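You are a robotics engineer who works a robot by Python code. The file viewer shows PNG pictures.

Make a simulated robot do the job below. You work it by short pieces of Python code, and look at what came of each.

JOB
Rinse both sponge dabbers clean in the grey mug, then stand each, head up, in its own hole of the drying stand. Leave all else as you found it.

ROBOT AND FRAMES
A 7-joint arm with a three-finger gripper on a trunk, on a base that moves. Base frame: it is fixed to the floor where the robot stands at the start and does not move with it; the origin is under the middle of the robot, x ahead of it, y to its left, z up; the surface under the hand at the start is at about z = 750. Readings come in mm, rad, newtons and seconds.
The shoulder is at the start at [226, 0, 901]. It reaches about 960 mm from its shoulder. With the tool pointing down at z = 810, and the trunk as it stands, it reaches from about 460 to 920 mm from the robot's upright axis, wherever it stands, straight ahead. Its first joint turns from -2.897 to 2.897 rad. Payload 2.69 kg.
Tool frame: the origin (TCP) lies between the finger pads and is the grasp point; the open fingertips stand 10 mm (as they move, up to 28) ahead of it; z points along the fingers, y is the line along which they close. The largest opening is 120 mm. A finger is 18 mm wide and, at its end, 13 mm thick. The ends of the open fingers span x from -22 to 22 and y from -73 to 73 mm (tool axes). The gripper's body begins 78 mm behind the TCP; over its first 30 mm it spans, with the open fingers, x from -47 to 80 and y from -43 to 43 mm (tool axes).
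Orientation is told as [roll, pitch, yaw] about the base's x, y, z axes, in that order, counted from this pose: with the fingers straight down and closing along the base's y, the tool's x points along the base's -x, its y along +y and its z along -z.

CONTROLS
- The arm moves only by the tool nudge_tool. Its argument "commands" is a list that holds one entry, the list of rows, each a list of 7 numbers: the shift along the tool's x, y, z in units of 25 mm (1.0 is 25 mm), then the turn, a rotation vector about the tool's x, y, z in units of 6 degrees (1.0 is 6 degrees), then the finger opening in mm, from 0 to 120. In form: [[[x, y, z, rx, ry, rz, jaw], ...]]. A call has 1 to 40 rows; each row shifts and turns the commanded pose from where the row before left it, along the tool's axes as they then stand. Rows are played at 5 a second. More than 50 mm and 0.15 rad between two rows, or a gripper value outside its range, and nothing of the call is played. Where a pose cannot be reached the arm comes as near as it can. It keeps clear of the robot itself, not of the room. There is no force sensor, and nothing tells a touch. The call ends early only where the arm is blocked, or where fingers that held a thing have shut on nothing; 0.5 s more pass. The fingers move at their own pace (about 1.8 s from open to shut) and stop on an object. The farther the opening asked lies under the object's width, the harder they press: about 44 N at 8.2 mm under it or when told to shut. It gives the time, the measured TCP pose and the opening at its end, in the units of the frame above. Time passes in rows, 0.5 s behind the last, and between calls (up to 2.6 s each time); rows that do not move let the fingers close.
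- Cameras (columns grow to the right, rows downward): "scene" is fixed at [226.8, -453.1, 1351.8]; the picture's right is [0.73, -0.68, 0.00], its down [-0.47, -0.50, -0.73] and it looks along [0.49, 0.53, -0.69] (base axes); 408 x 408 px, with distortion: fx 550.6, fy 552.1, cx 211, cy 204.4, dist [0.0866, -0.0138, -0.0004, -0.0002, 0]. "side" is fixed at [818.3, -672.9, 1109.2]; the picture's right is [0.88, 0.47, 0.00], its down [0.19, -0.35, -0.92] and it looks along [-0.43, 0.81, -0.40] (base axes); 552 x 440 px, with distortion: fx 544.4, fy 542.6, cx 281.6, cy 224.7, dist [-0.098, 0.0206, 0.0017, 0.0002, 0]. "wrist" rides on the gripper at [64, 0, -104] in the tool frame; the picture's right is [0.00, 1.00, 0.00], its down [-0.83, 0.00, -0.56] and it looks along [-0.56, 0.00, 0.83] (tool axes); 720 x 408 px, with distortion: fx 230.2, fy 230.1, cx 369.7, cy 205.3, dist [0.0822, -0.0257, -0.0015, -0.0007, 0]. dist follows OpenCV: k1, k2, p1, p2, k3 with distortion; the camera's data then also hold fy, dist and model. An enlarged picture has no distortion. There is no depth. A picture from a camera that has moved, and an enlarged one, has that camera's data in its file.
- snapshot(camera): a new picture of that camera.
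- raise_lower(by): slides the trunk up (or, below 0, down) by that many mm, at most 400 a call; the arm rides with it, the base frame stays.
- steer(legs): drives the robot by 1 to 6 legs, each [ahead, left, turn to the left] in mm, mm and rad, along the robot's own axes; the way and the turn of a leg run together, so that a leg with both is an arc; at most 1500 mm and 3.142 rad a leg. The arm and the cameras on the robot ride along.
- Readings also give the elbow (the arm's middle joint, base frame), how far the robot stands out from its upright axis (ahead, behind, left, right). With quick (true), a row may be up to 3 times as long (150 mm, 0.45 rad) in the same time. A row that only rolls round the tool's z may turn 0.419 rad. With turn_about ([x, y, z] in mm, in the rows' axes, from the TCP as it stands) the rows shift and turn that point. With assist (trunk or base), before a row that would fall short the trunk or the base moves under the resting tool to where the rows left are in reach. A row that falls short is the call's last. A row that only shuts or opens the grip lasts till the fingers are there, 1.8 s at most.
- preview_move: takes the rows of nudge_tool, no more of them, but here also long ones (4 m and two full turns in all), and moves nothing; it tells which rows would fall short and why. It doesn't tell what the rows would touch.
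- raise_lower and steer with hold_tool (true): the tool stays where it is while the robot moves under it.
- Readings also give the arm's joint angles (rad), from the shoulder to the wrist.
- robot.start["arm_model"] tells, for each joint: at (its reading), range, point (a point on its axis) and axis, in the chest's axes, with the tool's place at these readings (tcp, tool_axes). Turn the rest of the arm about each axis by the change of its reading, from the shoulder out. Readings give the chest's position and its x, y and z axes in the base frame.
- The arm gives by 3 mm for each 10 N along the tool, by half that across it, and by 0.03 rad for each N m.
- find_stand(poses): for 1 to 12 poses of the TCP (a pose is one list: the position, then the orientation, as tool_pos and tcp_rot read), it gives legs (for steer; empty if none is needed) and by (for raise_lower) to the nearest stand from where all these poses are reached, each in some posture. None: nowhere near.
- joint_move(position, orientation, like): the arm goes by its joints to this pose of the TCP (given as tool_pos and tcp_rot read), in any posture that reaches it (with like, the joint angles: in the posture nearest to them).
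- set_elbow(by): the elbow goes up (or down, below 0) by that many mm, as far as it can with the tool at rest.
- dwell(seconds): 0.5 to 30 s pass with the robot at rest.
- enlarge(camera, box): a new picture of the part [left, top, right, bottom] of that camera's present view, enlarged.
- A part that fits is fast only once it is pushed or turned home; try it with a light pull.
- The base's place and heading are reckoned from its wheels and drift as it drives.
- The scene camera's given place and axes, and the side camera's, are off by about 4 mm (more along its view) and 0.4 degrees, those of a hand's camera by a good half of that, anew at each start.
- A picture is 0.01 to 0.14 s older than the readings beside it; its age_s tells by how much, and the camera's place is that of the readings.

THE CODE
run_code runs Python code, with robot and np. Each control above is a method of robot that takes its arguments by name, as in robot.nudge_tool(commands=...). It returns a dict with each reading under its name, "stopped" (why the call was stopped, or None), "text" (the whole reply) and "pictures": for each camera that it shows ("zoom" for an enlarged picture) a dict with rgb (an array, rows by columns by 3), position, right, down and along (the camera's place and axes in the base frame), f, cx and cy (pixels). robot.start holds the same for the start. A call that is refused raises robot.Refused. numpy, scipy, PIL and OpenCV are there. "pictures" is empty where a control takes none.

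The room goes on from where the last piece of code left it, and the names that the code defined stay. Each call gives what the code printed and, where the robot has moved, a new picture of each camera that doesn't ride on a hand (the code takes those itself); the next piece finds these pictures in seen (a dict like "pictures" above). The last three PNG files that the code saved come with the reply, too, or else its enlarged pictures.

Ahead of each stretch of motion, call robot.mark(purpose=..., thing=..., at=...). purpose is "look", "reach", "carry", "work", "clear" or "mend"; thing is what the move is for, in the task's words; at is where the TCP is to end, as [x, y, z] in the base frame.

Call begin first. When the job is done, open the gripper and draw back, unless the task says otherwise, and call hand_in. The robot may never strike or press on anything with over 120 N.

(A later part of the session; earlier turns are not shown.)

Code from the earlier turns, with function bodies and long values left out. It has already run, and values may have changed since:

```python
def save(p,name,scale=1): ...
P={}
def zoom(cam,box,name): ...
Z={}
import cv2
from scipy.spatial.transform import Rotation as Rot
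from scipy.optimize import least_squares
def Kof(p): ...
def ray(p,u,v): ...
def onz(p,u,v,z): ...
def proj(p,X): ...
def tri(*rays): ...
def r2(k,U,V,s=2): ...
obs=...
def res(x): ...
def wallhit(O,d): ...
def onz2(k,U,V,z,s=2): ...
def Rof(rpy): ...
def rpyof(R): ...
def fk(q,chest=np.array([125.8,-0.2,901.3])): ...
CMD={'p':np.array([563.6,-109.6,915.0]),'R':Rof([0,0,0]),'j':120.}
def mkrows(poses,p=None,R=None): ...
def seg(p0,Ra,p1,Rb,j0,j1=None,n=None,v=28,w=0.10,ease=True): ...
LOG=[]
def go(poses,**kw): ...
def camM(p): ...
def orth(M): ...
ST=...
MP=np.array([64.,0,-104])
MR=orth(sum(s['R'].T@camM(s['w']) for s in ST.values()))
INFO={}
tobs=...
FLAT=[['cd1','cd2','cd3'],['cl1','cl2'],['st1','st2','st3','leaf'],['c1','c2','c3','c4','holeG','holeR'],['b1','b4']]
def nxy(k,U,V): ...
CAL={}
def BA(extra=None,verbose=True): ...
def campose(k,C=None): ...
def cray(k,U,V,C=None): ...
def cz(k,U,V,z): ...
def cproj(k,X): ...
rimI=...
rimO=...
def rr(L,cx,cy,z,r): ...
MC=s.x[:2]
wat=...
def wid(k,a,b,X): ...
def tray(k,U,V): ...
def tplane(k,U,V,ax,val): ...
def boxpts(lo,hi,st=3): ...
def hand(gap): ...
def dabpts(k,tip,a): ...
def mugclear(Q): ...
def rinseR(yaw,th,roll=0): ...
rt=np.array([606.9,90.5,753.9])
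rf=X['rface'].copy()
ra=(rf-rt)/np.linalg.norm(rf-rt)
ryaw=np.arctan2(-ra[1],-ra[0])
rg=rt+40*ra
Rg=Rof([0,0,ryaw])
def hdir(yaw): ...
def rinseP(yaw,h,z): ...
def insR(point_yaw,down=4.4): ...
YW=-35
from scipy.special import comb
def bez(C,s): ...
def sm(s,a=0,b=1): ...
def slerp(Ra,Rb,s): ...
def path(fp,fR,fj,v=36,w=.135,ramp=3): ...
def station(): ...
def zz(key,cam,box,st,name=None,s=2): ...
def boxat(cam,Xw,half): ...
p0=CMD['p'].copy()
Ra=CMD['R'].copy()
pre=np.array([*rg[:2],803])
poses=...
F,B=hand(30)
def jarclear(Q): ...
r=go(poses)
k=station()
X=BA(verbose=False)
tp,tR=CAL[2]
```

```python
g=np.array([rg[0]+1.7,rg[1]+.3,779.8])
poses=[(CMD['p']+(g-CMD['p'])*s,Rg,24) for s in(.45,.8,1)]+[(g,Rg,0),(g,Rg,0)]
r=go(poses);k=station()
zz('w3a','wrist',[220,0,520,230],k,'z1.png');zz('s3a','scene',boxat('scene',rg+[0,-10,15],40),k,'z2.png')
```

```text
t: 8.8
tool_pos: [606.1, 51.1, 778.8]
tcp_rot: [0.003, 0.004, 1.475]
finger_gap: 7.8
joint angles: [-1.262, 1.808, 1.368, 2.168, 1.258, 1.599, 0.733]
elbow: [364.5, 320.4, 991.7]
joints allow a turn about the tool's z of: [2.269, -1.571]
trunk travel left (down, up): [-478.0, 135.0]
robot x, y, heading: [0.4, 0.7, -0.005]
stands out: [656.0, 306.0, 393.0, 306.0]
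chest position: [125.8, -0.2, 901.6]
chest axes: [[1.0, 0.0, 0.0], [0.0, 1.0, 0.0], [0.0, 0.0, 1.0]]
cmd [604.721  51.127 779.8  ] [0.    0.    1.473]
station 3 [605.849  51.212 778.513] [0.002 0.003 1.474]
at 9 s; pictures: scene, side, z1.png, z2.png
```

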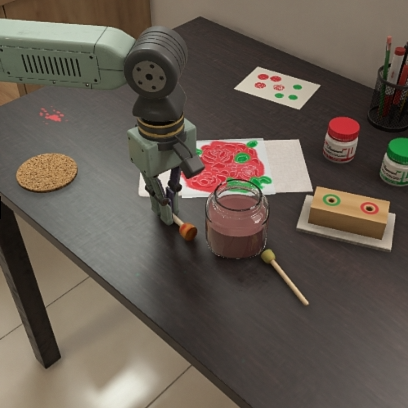

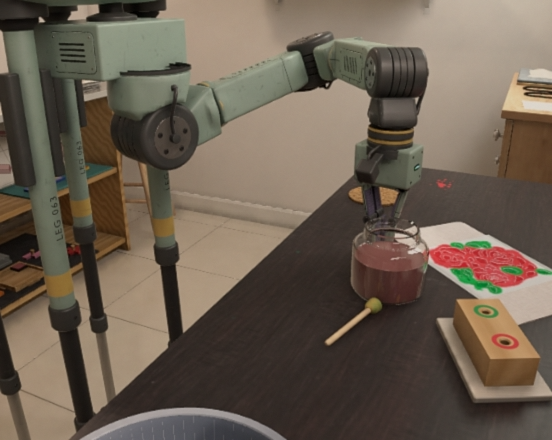

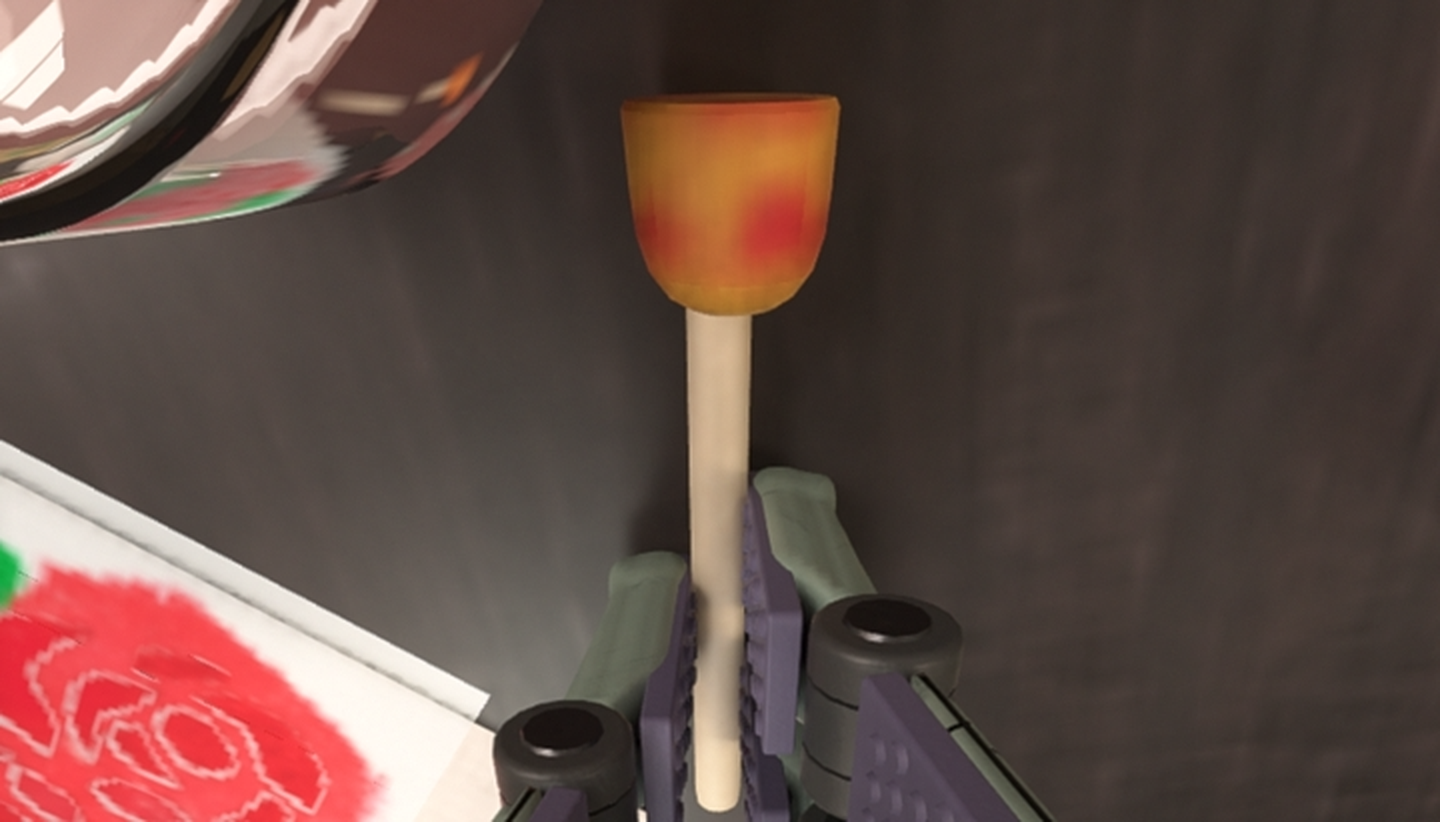

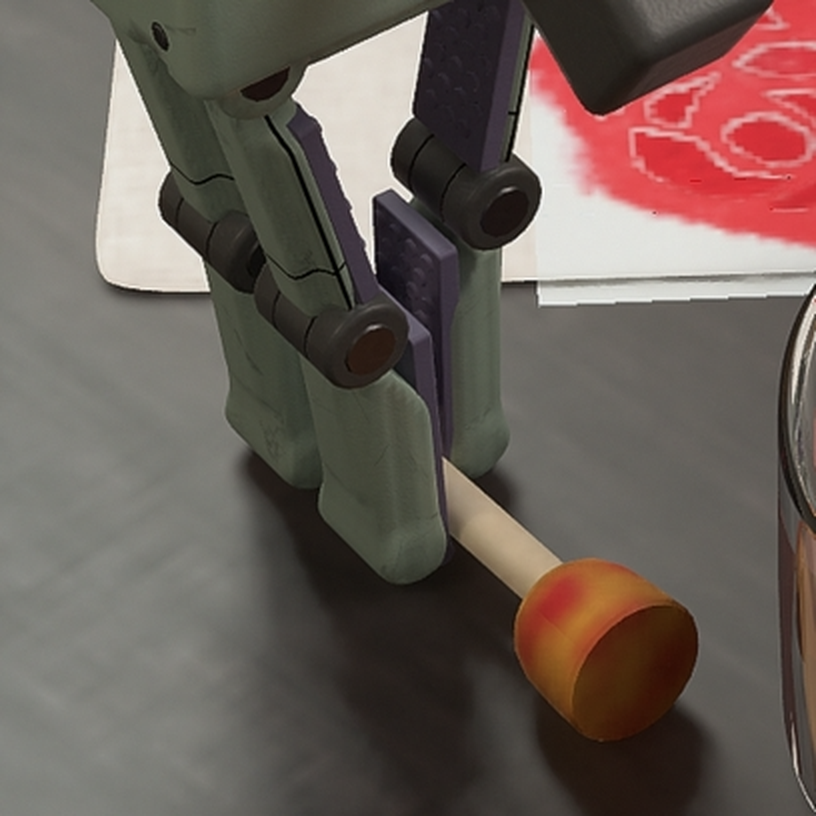

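```python
F,B=hand(8)
a_r=np.array([np.cos(np.radians(4.6)),0.012,-np.sin(np.radians(4.6))]);tip_r=np.array([-39.7,0,24.6])
H,S=dabpts('r',tip_r,a_r);ALL=np.vstack([F,B,H,S])
p0=CMD['p'].copy();top=rinseP(YW,11,955);y0=np.degrees(ryaw)
poses=path(lambda s:bez([p0,p0+[-8,5,170],[590,-120,1010],top+[-25,50,75],top],s),lambda s:rinseR(y0+(YW-y0)*sm(s,.1,.85),43*sm(s,.3,.92)),lambda s:0,v=42,w=.14)
print(len(poses),[round(jarclear(ALL@R.T+p)) for p,R,j in poses],[round(mugclear(ALL@R.T+p)) for p,R,j in poses])
pv=robot.preview_move(commands=[mkrows(poses)]);print(pv['text'])
if min(jarclear(ALL@R.T+p) for p,R,j in poses)>8 and min(mugclear(ALL@R.T+p) for p,R,j in poses)>15 and pv['text'].startswith('every'):
    robot.mark(purpose='carry',thing='red sponge dabber',at=[float(x) for x in top])
    r=go(poses);k=station();save(ST[k]['w'],'wrist.png',2)
    zz('w4a','wrist',[220,0,520,240],k,'z1.png');zz('d4a','side',[40,150,400,440],k,'z2.png')
```

```text
24 [13, 12, 5, 26, 48, 64, 76, 87, 97, 106, 119, 134, 154, 173, 194, 216, 236, 261, 293, 326, 346, 369, 379, 380] [443, 442, 436, 423, 404, 384, 366, 349, 333, 318, 302, 280, 256, 231, 204, 177, 149, 122, 96, 68, 37, 28, 36, 39]
every row is in reach
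at 9 s; pictures: scene, side
```

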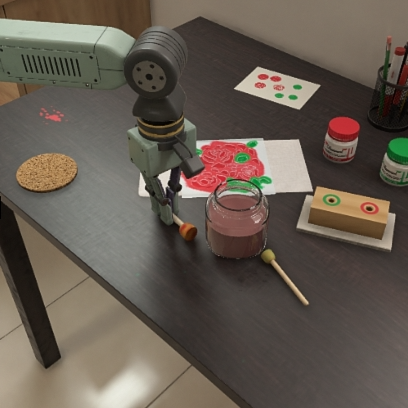

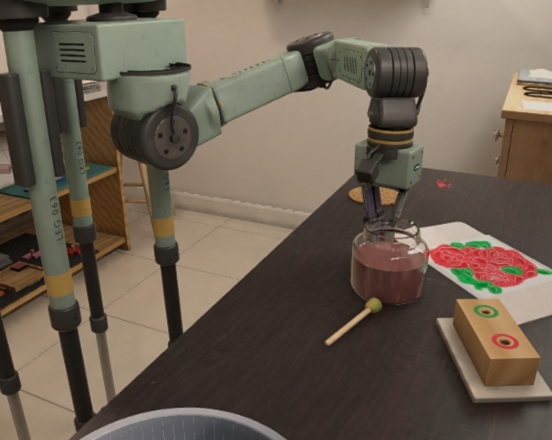

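```python
poses=path(lambda s:bez([p0,p0+[-25,15,170],[580,-110,1010],top+[-25,50,75],top],s),lambda s:rinseR(y0+(YW-y0)*sm(s,.16,.88),43*sm(s,.3,.92)),lambda s:0,v=42,w=.14)
print(len(poses),[round(jarclear(ALL@R.T+p)) for p,R,j in poses],[round(mugclear(ALL@R.T+p)) for p,R,j in poses])
pv=robot.preview_move(commands=[mkrows(poses)]);print(pv['text'])
if min(jarclear(ALL@R.T+p) for p,R,j in poses)>8 and min(mugclear(ALL@R.T+p) for p,R,j in poses)>15 and pv['text'].startswith('every'):
    robot.mark(purpose='carry',thing='red sponge dabber',at=[float(x) for x in top])
    r=go(poses);k=station();save(ST[k]['w'],'wrist.png',2)
    zz('w4a','wrist',[220,0,520,240],k,'z1.png');zz('d4a','side',[40,150,400,440],k,'z2.png')
```

```text
24 [14, 16, 13, 29, 53, 71, 82, 93, 103, 113, 126, 142, 162, 183, 203, 225, 245, 267, 294, 327, 347, 368, 379, 380] [444, 445, 441, 428, 404, 379, 358, 339, 321, 304, 288, 271, 248, 223, 198, 172, 146, 121, 96, 68, 37, 28, 36, 39]
every row is in reach
t: 14.1
tool_pos: [702.1, -550.3, 951.7]
tcp_rot: [-0.001, -0.749, -0.611]
finger_gap: 7.8
joint angles: [0.241, 1.861, 1.335, 1.302, 1.958, 1.431, 2.192]
elbow: [550.9, -115.4, 1009.1]
joints allow a turn about the tool's z of: [0.873, -5.585]
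trunk travel left (down, up): [-478.0, 135.0]
robot x, y, heading: [0.4, 0.7, -0.005]
stands out: [739.0, 306.0, 306.0, 578.0]
chest position: [125.8, -0.1, 901.3]
chest axes: [[1.0, 0.0, 0.0], [0.0, 1.0, -0.0001], [0.0, 0.0001, 1.0]]
cmd [ 701.559 -554.438  955.   ] [ 0.    -0.75  -0.611]
station 4 [ 701.596 -550.828  951.464] [-0.002 -0.748 -0.612]
at 14 s; pictures: scene, side, wrist.png, z1.png, z2.png
```

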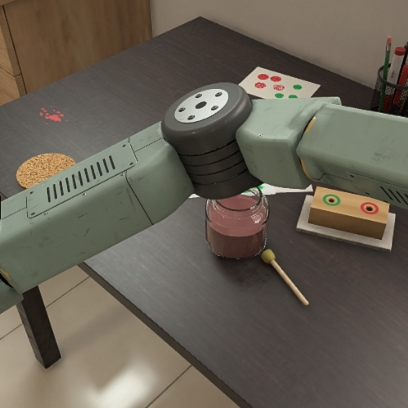

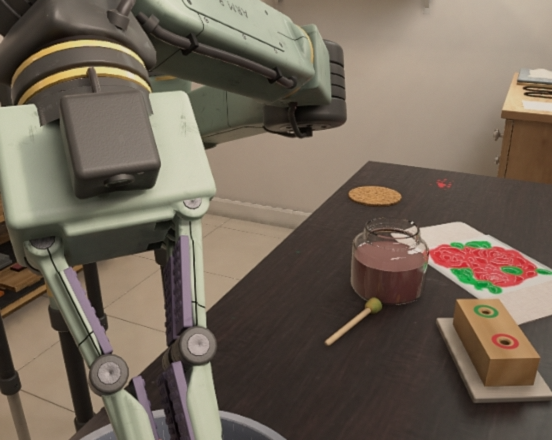

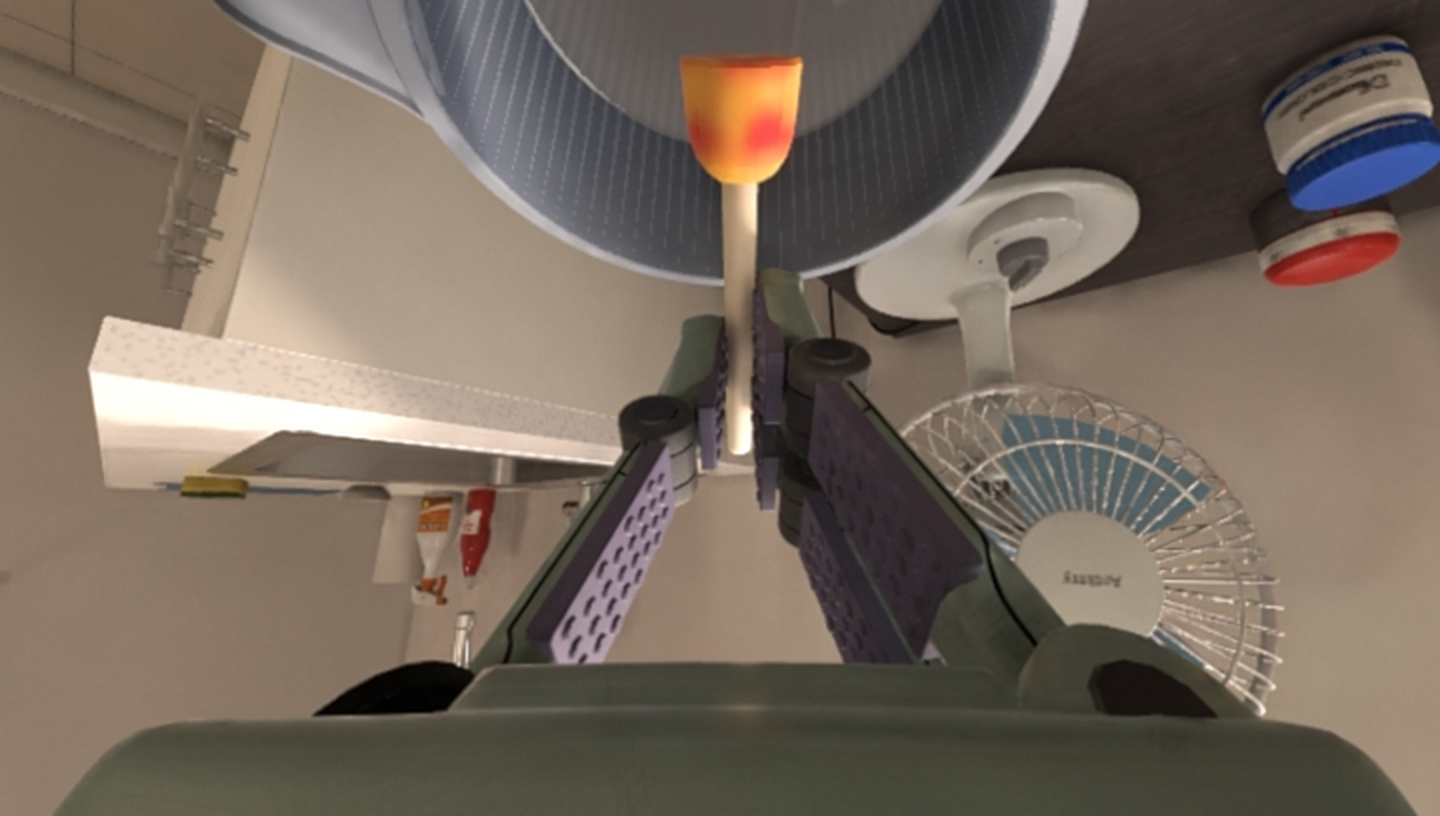

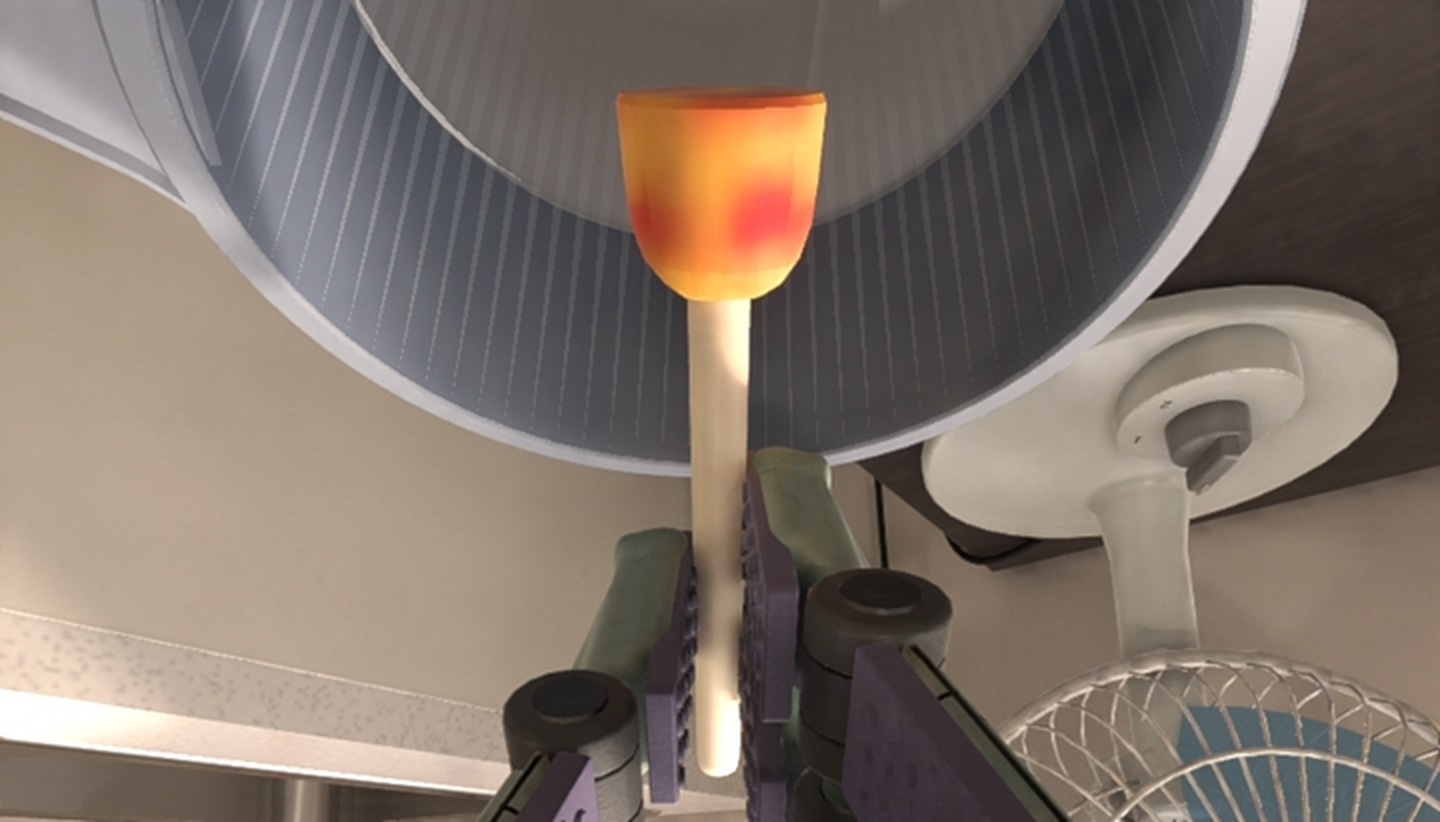

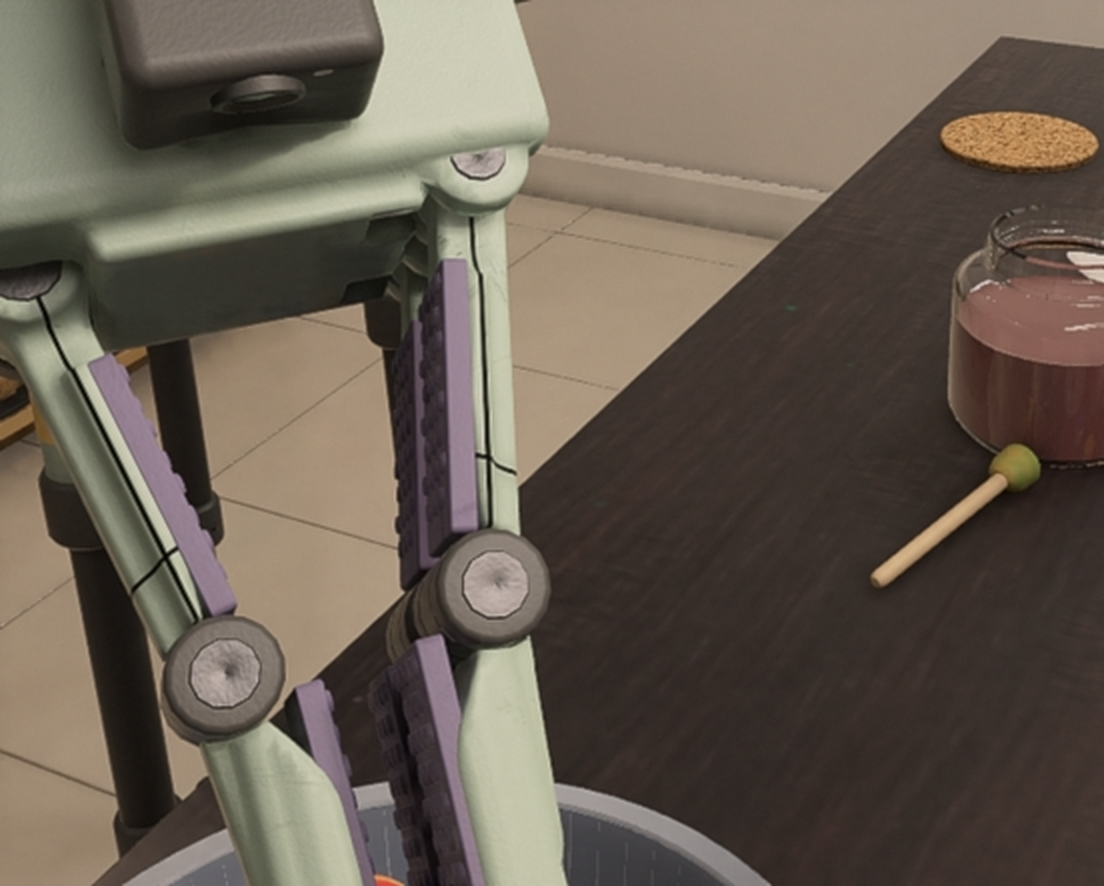

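```python
print(fk(np.array(r['joint angles']),np.array(r['chest position']))[0])
rimI4=[('w4a',a,b) for a,b in [(150,5),(185,130),(250,250),(350,345),(500,428),(650,459),(900,432),(1000,386),(1100,307),(1190,185),(1248,10)]]
rimO4=[('w4a',a,b) for a,b in [(200,225),(280,316),(400,398),(550,456),(680,476),(900,448),(1000,407),(1100,339),(1200,231),(1305,10)]]
wat4=[('w4a',a,b) for a,b in [(355,3),(400,73),(450,130),(520,183),(620,228),(830,222),(920,174),(1000,100),(1062,5)]]
print(np.round(rr(rimI4,*MC,888.1,68.4),1),np.round(rr(rimO4,*MC,888.1,74.9),1),np.round(rr(wat4,*MC,834,62.5),1))
s=least_squares(lambda x:rr(rimI+rimI4,x[0],x[1],x[2],x[3])+rr(rimO+rimO4,x[0],x[1],x[2],x[4])+rr(wat+wat4,x[0],x[1],x[5],x[6]),[690,-550,888,70,75,834,62]);print(s.x,np.round(s.fun,1))
print(tplane('d4a',497,583,0,-25.3),tplane('d4a',227,671,0,-12.3),tplane('w4a',880,592,0,25.3),tplane('w4a',570,694,0,12.3))
```

```text
[ 701.534 -550.666  952.475]
[ 1.   0.7  1.2  0.1 -0.8 -3.3 -2.4 -1.8 -1.5 -0.8  0.6] [-0.6 -0.3 -1.5 -2.8 -3.2 -3.  -2.5 -2.4 -2.  -0.4] [-1.1 -1.5 -1.9 -2.8 -3.2 -2.5 -2.2 -1.7 -1.3]
[ 692.362 -548.179  887.746   68.344   74.793  832.842   62.422] [ 0.5  0.4 -0.1 -0.  -0.8 -0.8 -1.2 -0.9  1.   1.7  1.1 -0.5 -0.6 -1.  -0.   0.1  0.4  0.9 -0.4  0.9  1.9  0.9  0.7  1.4  0.5 -0.2 -2.5 -1.7 -1.1
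 -1.  -0.4  0.8 -0.5  0.1  0.2 -0.1 -0.1  0.  -0.   0.   0.2  0.4  0.4  0.2  2.4  1.8  0.9  1.3  0.3  1.2  0.8  0.9  2.4 -0.4  0.1 -0.9 -2.  -2.3
 -2.1 -1.7 -1.8 -1.5 -0.1 -0.2  0.2  0.5  1.2  0.8  2.   1.8  1.4  1.3 -0.6 -0.8 -1.  -1.6 -1.8 -1.1 -1.  -0.6 -0.5]
[-25.3    16.079 -25.127] [-12.3   -16.681 -25.152] [ 25.3    14.965 -28.036] [ 12.3   -16.665 -26.526]
at 14 s; pictures: none, as the robot has not moved
```

```python
MC=np.array([693.3,-548.8]);WL=833
a_r=np.array([np.cos(np.radians(4.6)),0.,-np.sin(np.radians(4.6))]);H,S=dabpts('r',tip_r,a_r)
ALL=np.vstack([F,B,H,S]);NEAR=ALL[ALL[:,2]>-135][::2]
hc=tip_r+a_r*94
def evalp(th,h,lat,roll,dy,topz=831):
    R=rinseR(YW+dy,th,roll);z=topz-(S@R.T)[:,2].max()
    p=rinseP(YW,h,z)+lat*hdir(YW+90)
    return mugclear(NEAR@R.T+p),((R@hc+p)[:2]-MC)@hdir(YW+90)[:2],z,(F@R.T)[:,2].min()+z
for th,h in((43,11),(40,8),(38,7)):
  for sg in(1,-1):
    for lat,roll,dy in((0,0,0),(10,0,0),(15,0,0),(8,10,0),(8,15,0),(12,12,0),(14,12,6),(18,12,10)):
        print(th,h,sg*lat,sg*roll,sg*dy,np.round(evalp(th,h,sg*lat,sg*roll,sg*dy),1))
```

```text
43 11 0 0 0 [  7.1   0.  868.1 833.6]
43 11 10 0 0 [  6.1  10.  868.1 833.6]
43 11 15 0 0 [  5.   15.  868.1 833.6]
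43 11 8 10 0 [  7.3  17.4 867.7 833.9]
43 11 8 15 0 [  7.7  22.  866.9 833.7]
43 11 12 12 0 [  7.3  23.2 867.4 833.8]
43 11 14 12 6 [  5.8  22.3 867.4 833.8]
43 11 18 12 10 [  3.9  24.4 867.4 833.8]
43 11 0 0 0 [  7.1   0.  868.1 833.6]
43 11 -10 0 0 [  6.2 -10.  868.1 833.6]
43 11 -15 0 0 [  5.2 -15.  868.1 833.6]
43 11 -8 -10 0 [  7.4 -17.4 867.5 831.1]
43 11 -8 -15 0 [  7.7 -22.  866.9 829.7]
43 11 -12 -12 0 [  7.4 -23.2 867.3 830.6]
43 11 -14 -12 -6 [  6.  -22.3 867.3 830.6]
43 11 -18 -12 -10 [  4.1 -24.4 867.3 830.6]
40 8 0 0 0 [  9.4   0.  866.7 832.2]
40 8 10 0 0 [  8.4  10.  866.7 832.2]
40 8 15 0 0 [  6.7  15.  866.7 832.2]
40 8 8 10 0 [  9.6  17.4 866.3 832.4]
40 8 8 15 0 [ 10.   22.  865.6 832.2]
40 8 12 12 0 [  9.6  23.2 866.  832.4]
40 8 14 12 6 [  8.1  22.1 866.  832.4]
40 8 18 12 10 [  6.1  23.9 866.  832.4]
40 8 0 0 0 [  9.4   0.  866.7 832.2]
40 8 -10 0 0 [  8.5 -10.  866.7 832.2]
40 8 -15 0 0 [  7.4 -15.  866.7 832.2]
40 8 -8 -10 0 [  9.7 -17.4 866.1 829.8]
40 8 -8 -15 0 [ 10.1 -22.  865.5 828.5]
40 8 -12 -12 0 [  9.7 -23.2 865.9 829.3]
40 8 -14 -12 -6 [  8.2 -22.1 865.9 829.3]
40 8 -18 -12 -10 [  6.3 -23.9 865.9 829.3]
38 7 0 0 0 [ 10.   -0.  865.7 831.2]
38 7 10 0 0 [  9.   10.  865.7 831.2]
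38 7 15 0 0 [  7.3  15.  865.7 831.2]
38 7 8 10 0 [ 10.3  17.4 865.3 831.5]
38 7 8 15 0 [ 10.7  22.  864.7 831.3]
38 7 12 12 0 [ 10.2  23.2 865.1 831.4]
38 7 14 12 6 [  8.7  21.9 865.1 831.4]
38 7 18 12 10 [  6.7  23.7 865.1 831.4]
38 7 0 0 0 [ 10.   -0.  865.7 831.2]
38 7 -10 0 0 [  9.1 -10.  865.7 831.2]
38 7 -15 0 0 [  8.  -15.  865.7 831.2]
38 7 -8 -10 0 [ 10.3 -17.4 865.2 828.9]
38 7 -8 -15 0 [ 10.7 -22.  864.6 827.7]
38 7 -12 -12 0 [ 10.4 -23.2 864.9 828.4]
38 7 -14 -12 -6 [  8.9 -21.9 864.9 828.4]
38 7 -18 -12 -10 [  6.9 -23.7 864.9 828.4]
at 14 s; pictures: none, as the robot has not moved
```

```python
def sync(k=None,rot=False):
    k=max(ST) if k is None else k
    CMD['p']=CAL[k][0].copy()
    if rot:CMD['R']=CAL[k][1].copy()
sync()
low=rinseP(YW,8.5,865);Rl=rinseR(YW,40)
poses=seg(CMD['p'],CMD['R'],low,Rl,0,n=6)
print([round(mugclear(ALL@R.T+p)) for p,R,j in poses])
robot.mark(purpose='work',thing='red sponge dabber, rinsed in the grey mug',at=[float(x) for x in low])
r=go(poses);k=station();save(ST[k]['w'],'wrist.png',2)
zz('w5a','wrist',[220,0,520,240],k,'z1.png');zz('d5a','side',[20,200,340,440],k,'z2.png')
```

```text
[32, 30, 26, 13, 10, 9]
t: 15.7
tool_pos: [700.9, -556.2, 866.6]
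tcp_rot: [0.0, -0.696, -0.612]
finger_gap: 7.8
joint angles: [0.236, 1.751, 1.405, 1.358, 2.014, 1.388, 2.133]
elbow: [562.3, -116.7, 971.9]
joints allow a turn about the tool's z of: [0.873, -5.585]
trunk travel left (down, up): [-478.0, 135.0]
robot x, y, heading: [0.4, 0.7, -0.005]
stands out: [738.0, 306.0, 306.0, 583.0]
chest position: [126.5, -0.1, 901.4]
chest axes: [[1.0, 0.0, 0.0001], [0.0, 1.0, 0.0], [-0.0001, 0.0, 1.0]]
cmd [ 700.263 -553.675  865.   ] [-0.    -0.698 -0.611]
station 5 [ 701.361 -556.87   866.444] [ 0.    -0.696 -0.612]
at 16 s; pictures: scene, side, wrist.png, z1.png, z2.png
```

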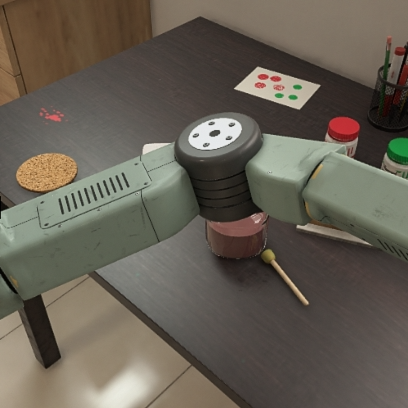

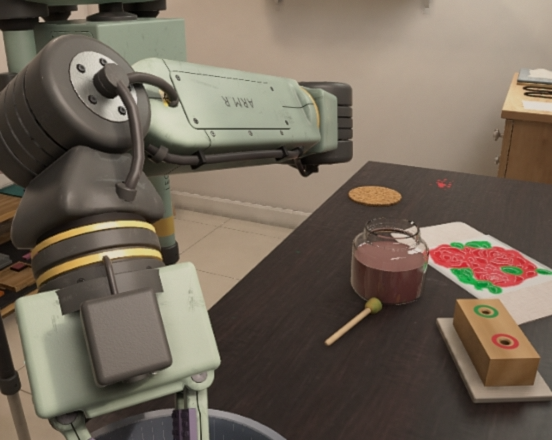

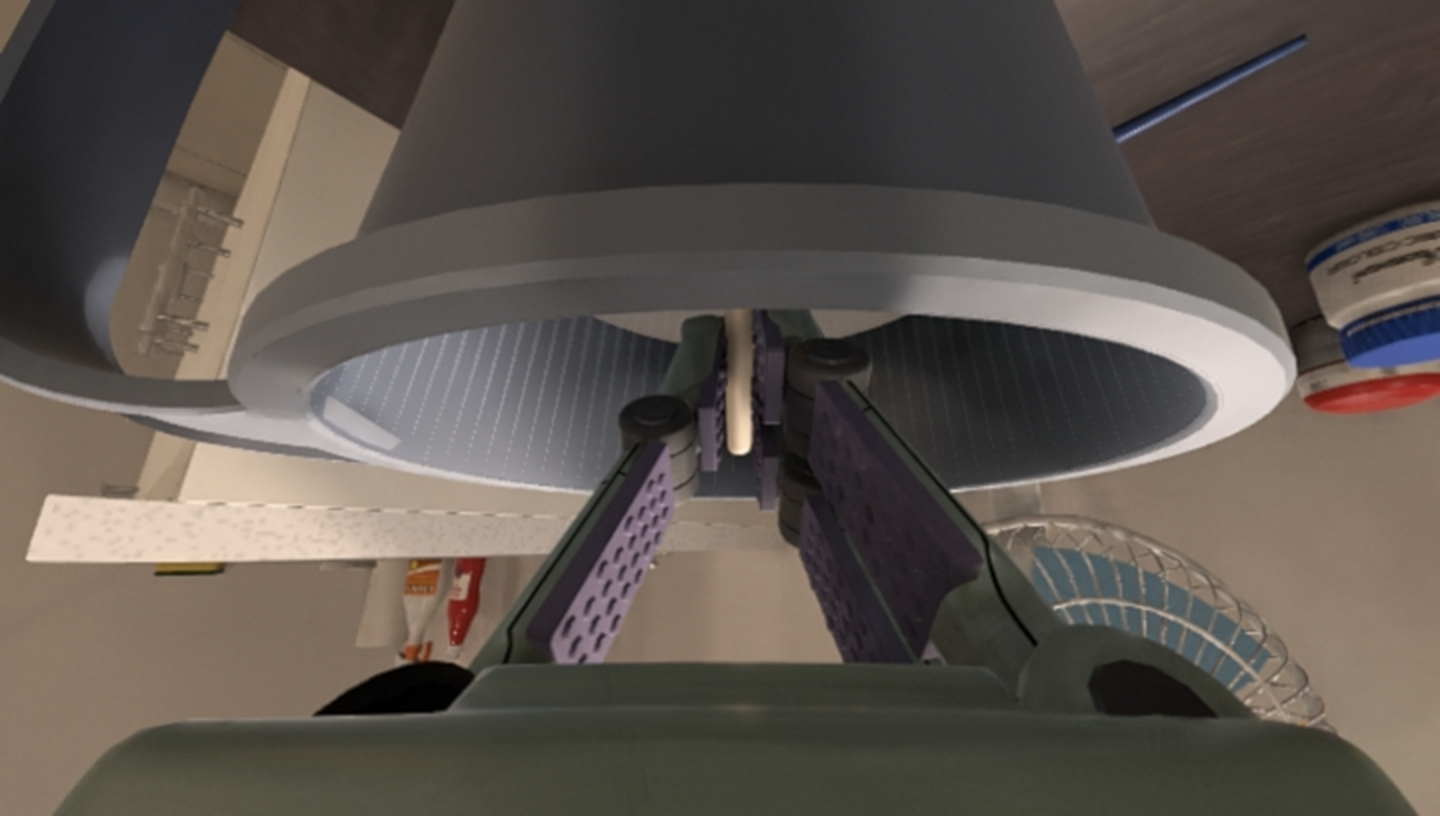

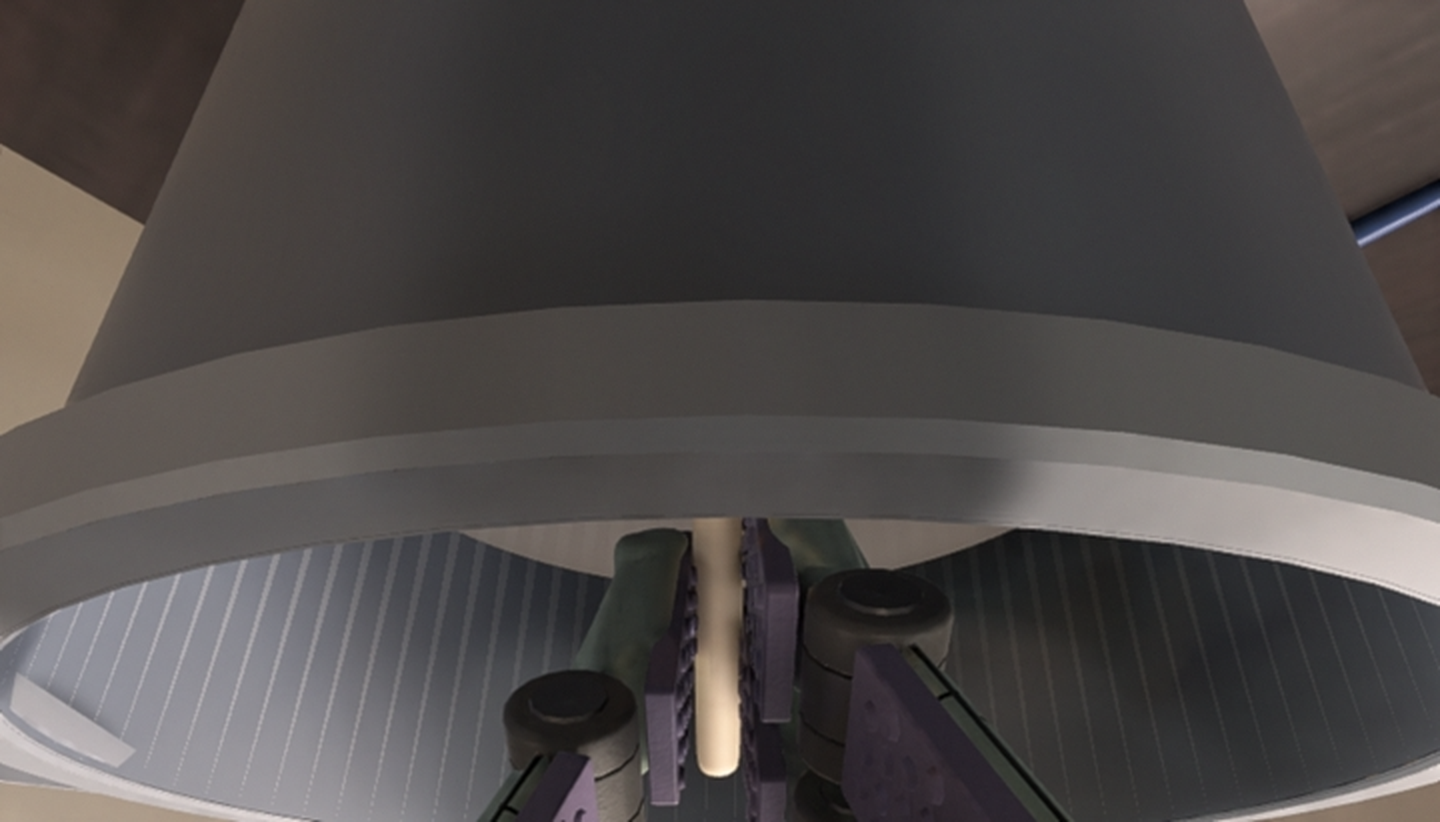

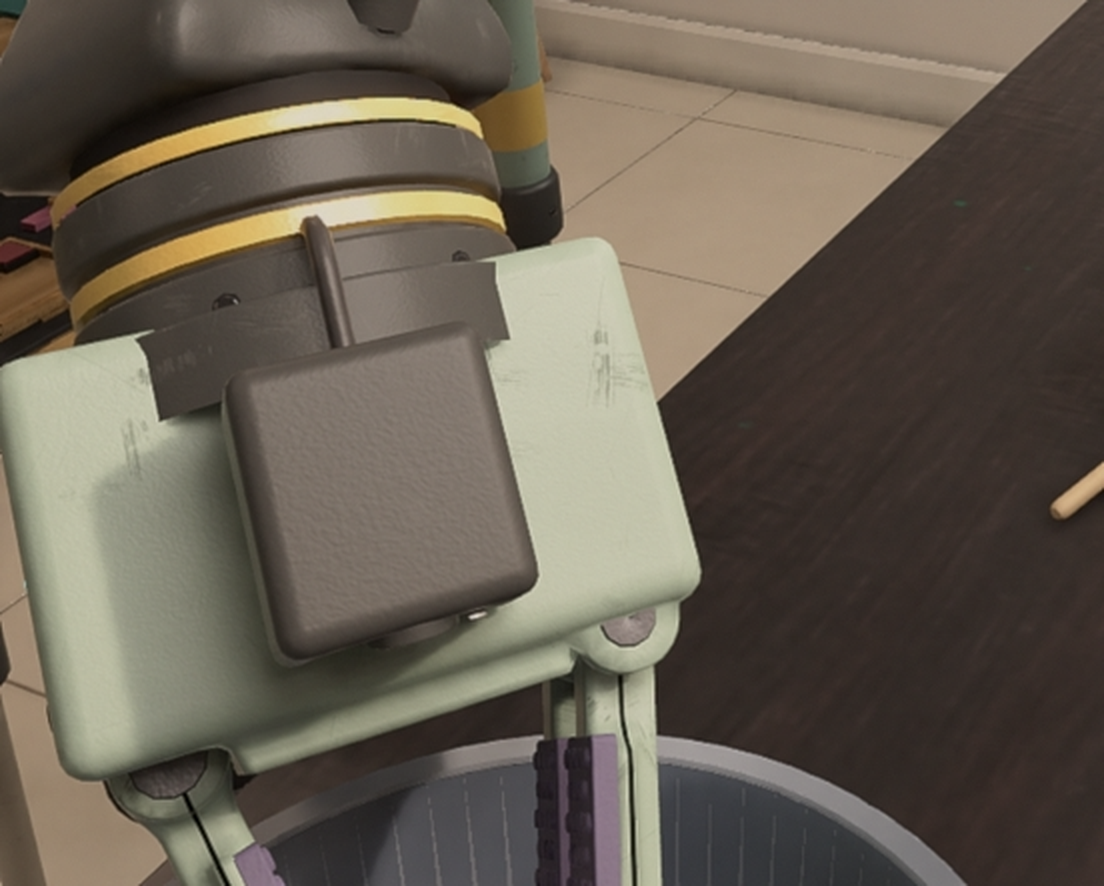

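```python
CMD['p']=CMD['p']+(ST[4]['cmd']['p']-ST[4]['p'])
def swish(yw,c,th,n,lat=15,roll=7,per=5):
    out=[]
    for i in range(1,n*per+1):
        s=np.sin(2*np.pi*i/per)
        out.append((c+lat*s*hdir(yw+90),rinseR(yw,th,roll*s),0))
    return out
low=rinseP(YW,8,865)
poses=swish(YW,low,40,7)
poses+=seg(low,Rl,low+[0,0,48],Rl,0,n=4)
print(min(mugclear(ALL@R.T+p) for p,R,j in poses))
r=go(poses);k=station();save(ST[k]['w'],'wrist.png',2)
zz('w6a','wrist',[290,10,450,100],k,'z1.png')
```

```text
7.6927645725430684
t: 23.8
tool_pos: [699.7, -552.9, 912.0]
tcp_rot: [-0.004, -0.694, -0.608]
finger_gap: 7.8
joint angles: [0.251, 1.813, 1.361, 1.307, 1.957, 1.429, 2.18]
elbow: [554.0, -118.2, 992.5]
joints allow a turn about the tool's z of: [0.873, -5.585]
trunk travel left (down, up): [-478.0, 135.0]
robot x, y, heading: [0.4, 0.7, -0.005]
stands out: [736.0, 306.0, 306.0, 581.0]
chest position: [125.4, -0.6, 900.8]
chest axes: [[1.0, 0.0, 0.0001], [0.0, 1.0, -0.0001], [-0.0001, 0.0001, 1.0]]
cmd [ 699.853 -553.389  913.   ] [ 0.    -0.698 -0.611]
station 6 [ 699.154 -554.192  911.706] [-0.004 -0.694 -0.609]
at 24 s; pictures: scene, side, wrist.png, z1.png
```

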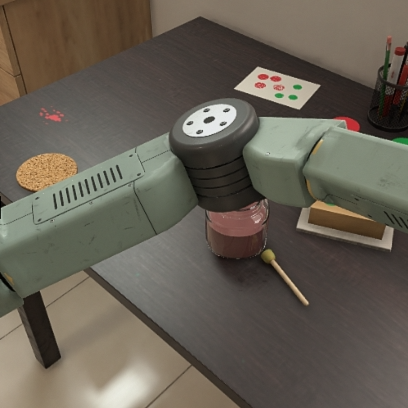

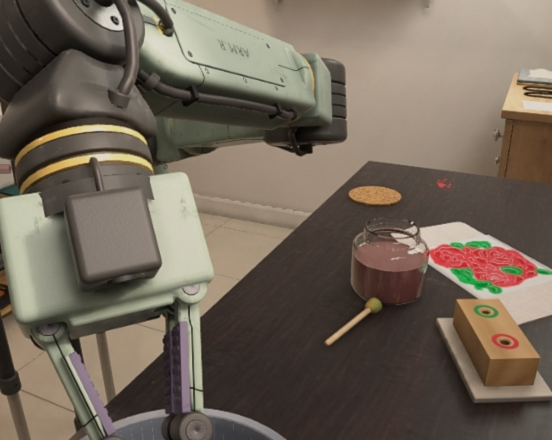

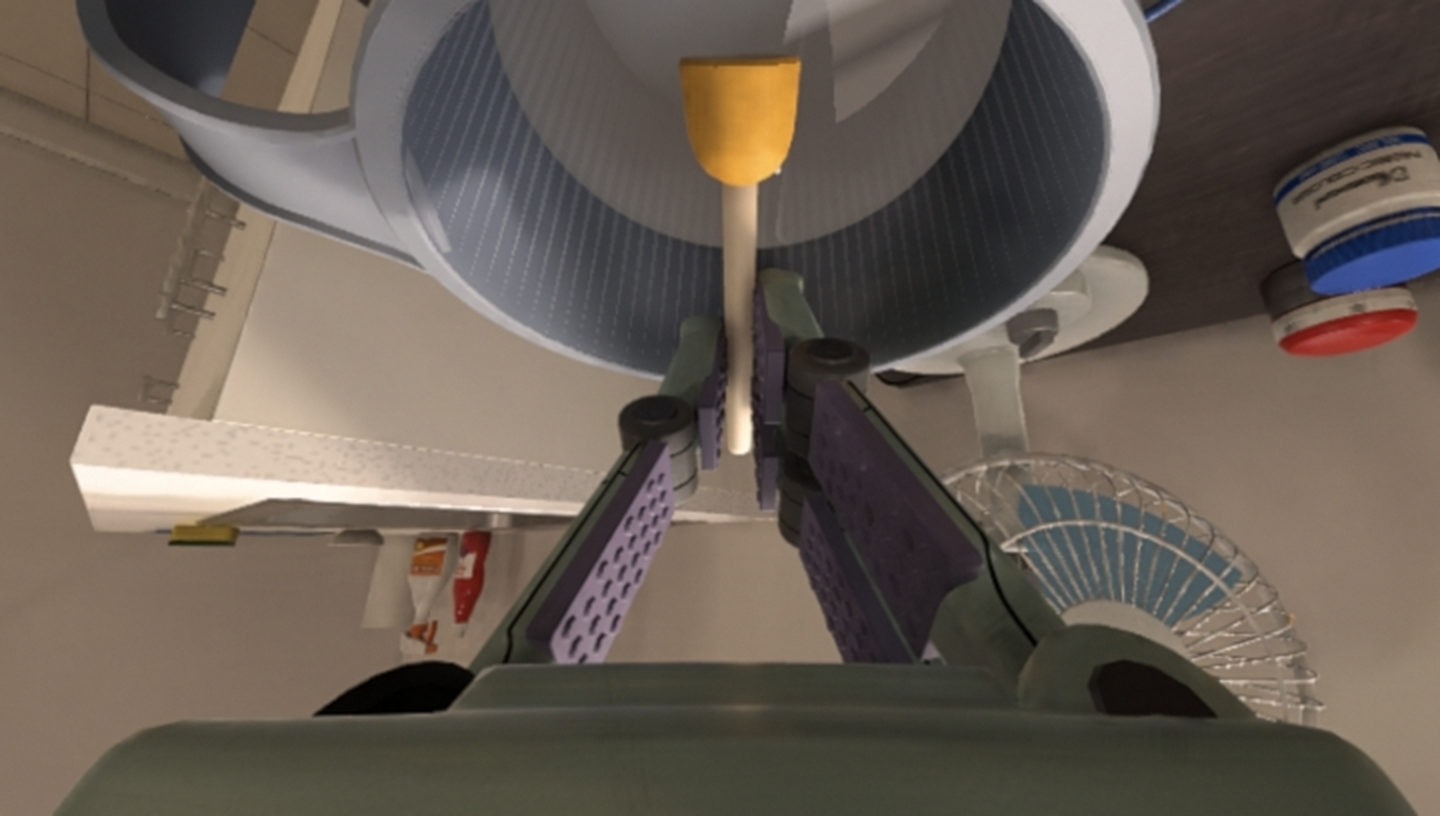

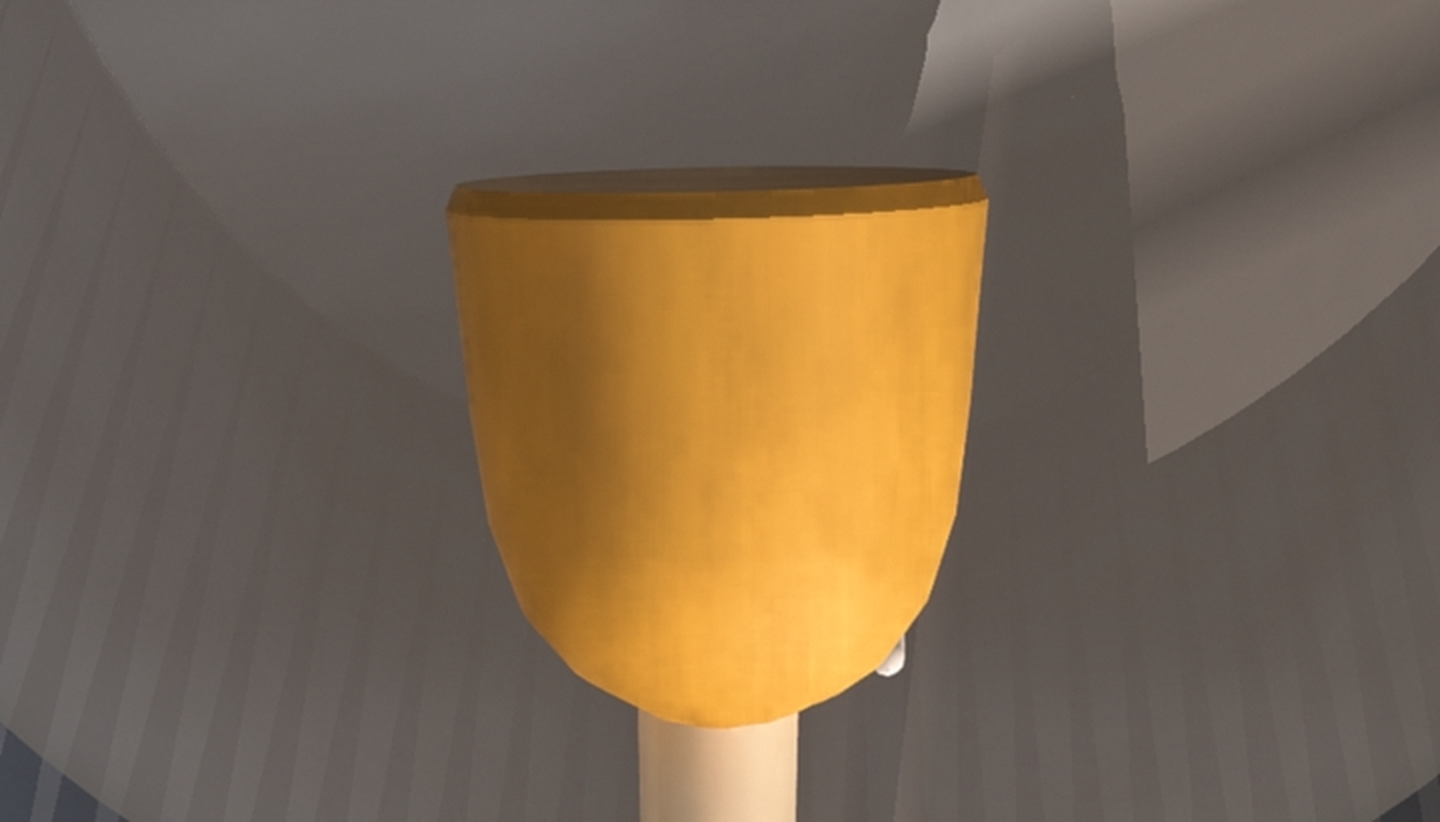

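```python
def huemap(rgb):
    a=cv2.GaussianBlur(rgb.astype(np.float32),(0,0),1.5);return (a[...,1]-a[...,2])/np.maximum(a[...,0]-a[...,2],1)
h1=huemap(Z['w6a']['rgb'])[70:375,210:510];h0=cv2.resize(huemap(Z['w3a']['rgb'])[40:165,303:428],(300,305))
im=np.hstack([h0,h1]);cv2.imwrite('hue.png',cv2.resize(cv2.applyColorMap(np.clip((im-.35)/.35*255,0,255).astype(np.uint8),cv2.COLORMAP_JET),None,fx=2,fy=2))
print(np.round(h1[50:280:30,50:260:30],2));print(np.round(h0[50:280:30,50:260:30],2))
```

```text
[[0.55 0.55 0.57 0.58 0.58 0.59 0.59]
 [0.55 0.55 0.57 0.58 0.58 0.59 0.59]
 [0.55 0.55 0.57 0.58 0.58 0.59 0.59]
 [0.55 0.55 0.57 0.58 0.58 0.59 0.6 ]
 [0.55 0.55 0.57 0.58 0.59 0.59 0.6 ]
 [0.55 0.55 0.58 0.58 0.59 0.6  0.6 ]
 [0.5  0.56 0.58 0.59 0.6  0.64 0.63]
 [0.4  0.56 0.58 0.6  0.61 0.65 0.61]]
[[0.46 0.43 0.35 0.29 0.31 0.31 0.31]
 [0.5  0.48 0.43 0.43 0.44 0.47 0.46]
 [0.49 0.47 0.48 0.51 0.48 0.45 0.44]
 [0.38 0.42 0.47 0.49 0.37 0.22 0.22]
 [0.18 0.29 0.4  0.44 0.22 0.05 0.07]
 [0.18 0.22 0.35 0.38 0.16 0.07 0.12]
 [0.29 0.33 0.4  0.37 0.3  0.31 0.32]
 [0.31 0.49 0.53 0.53 0.49 0.49 0.45]]
at 24 s; pictures: hue.png
```

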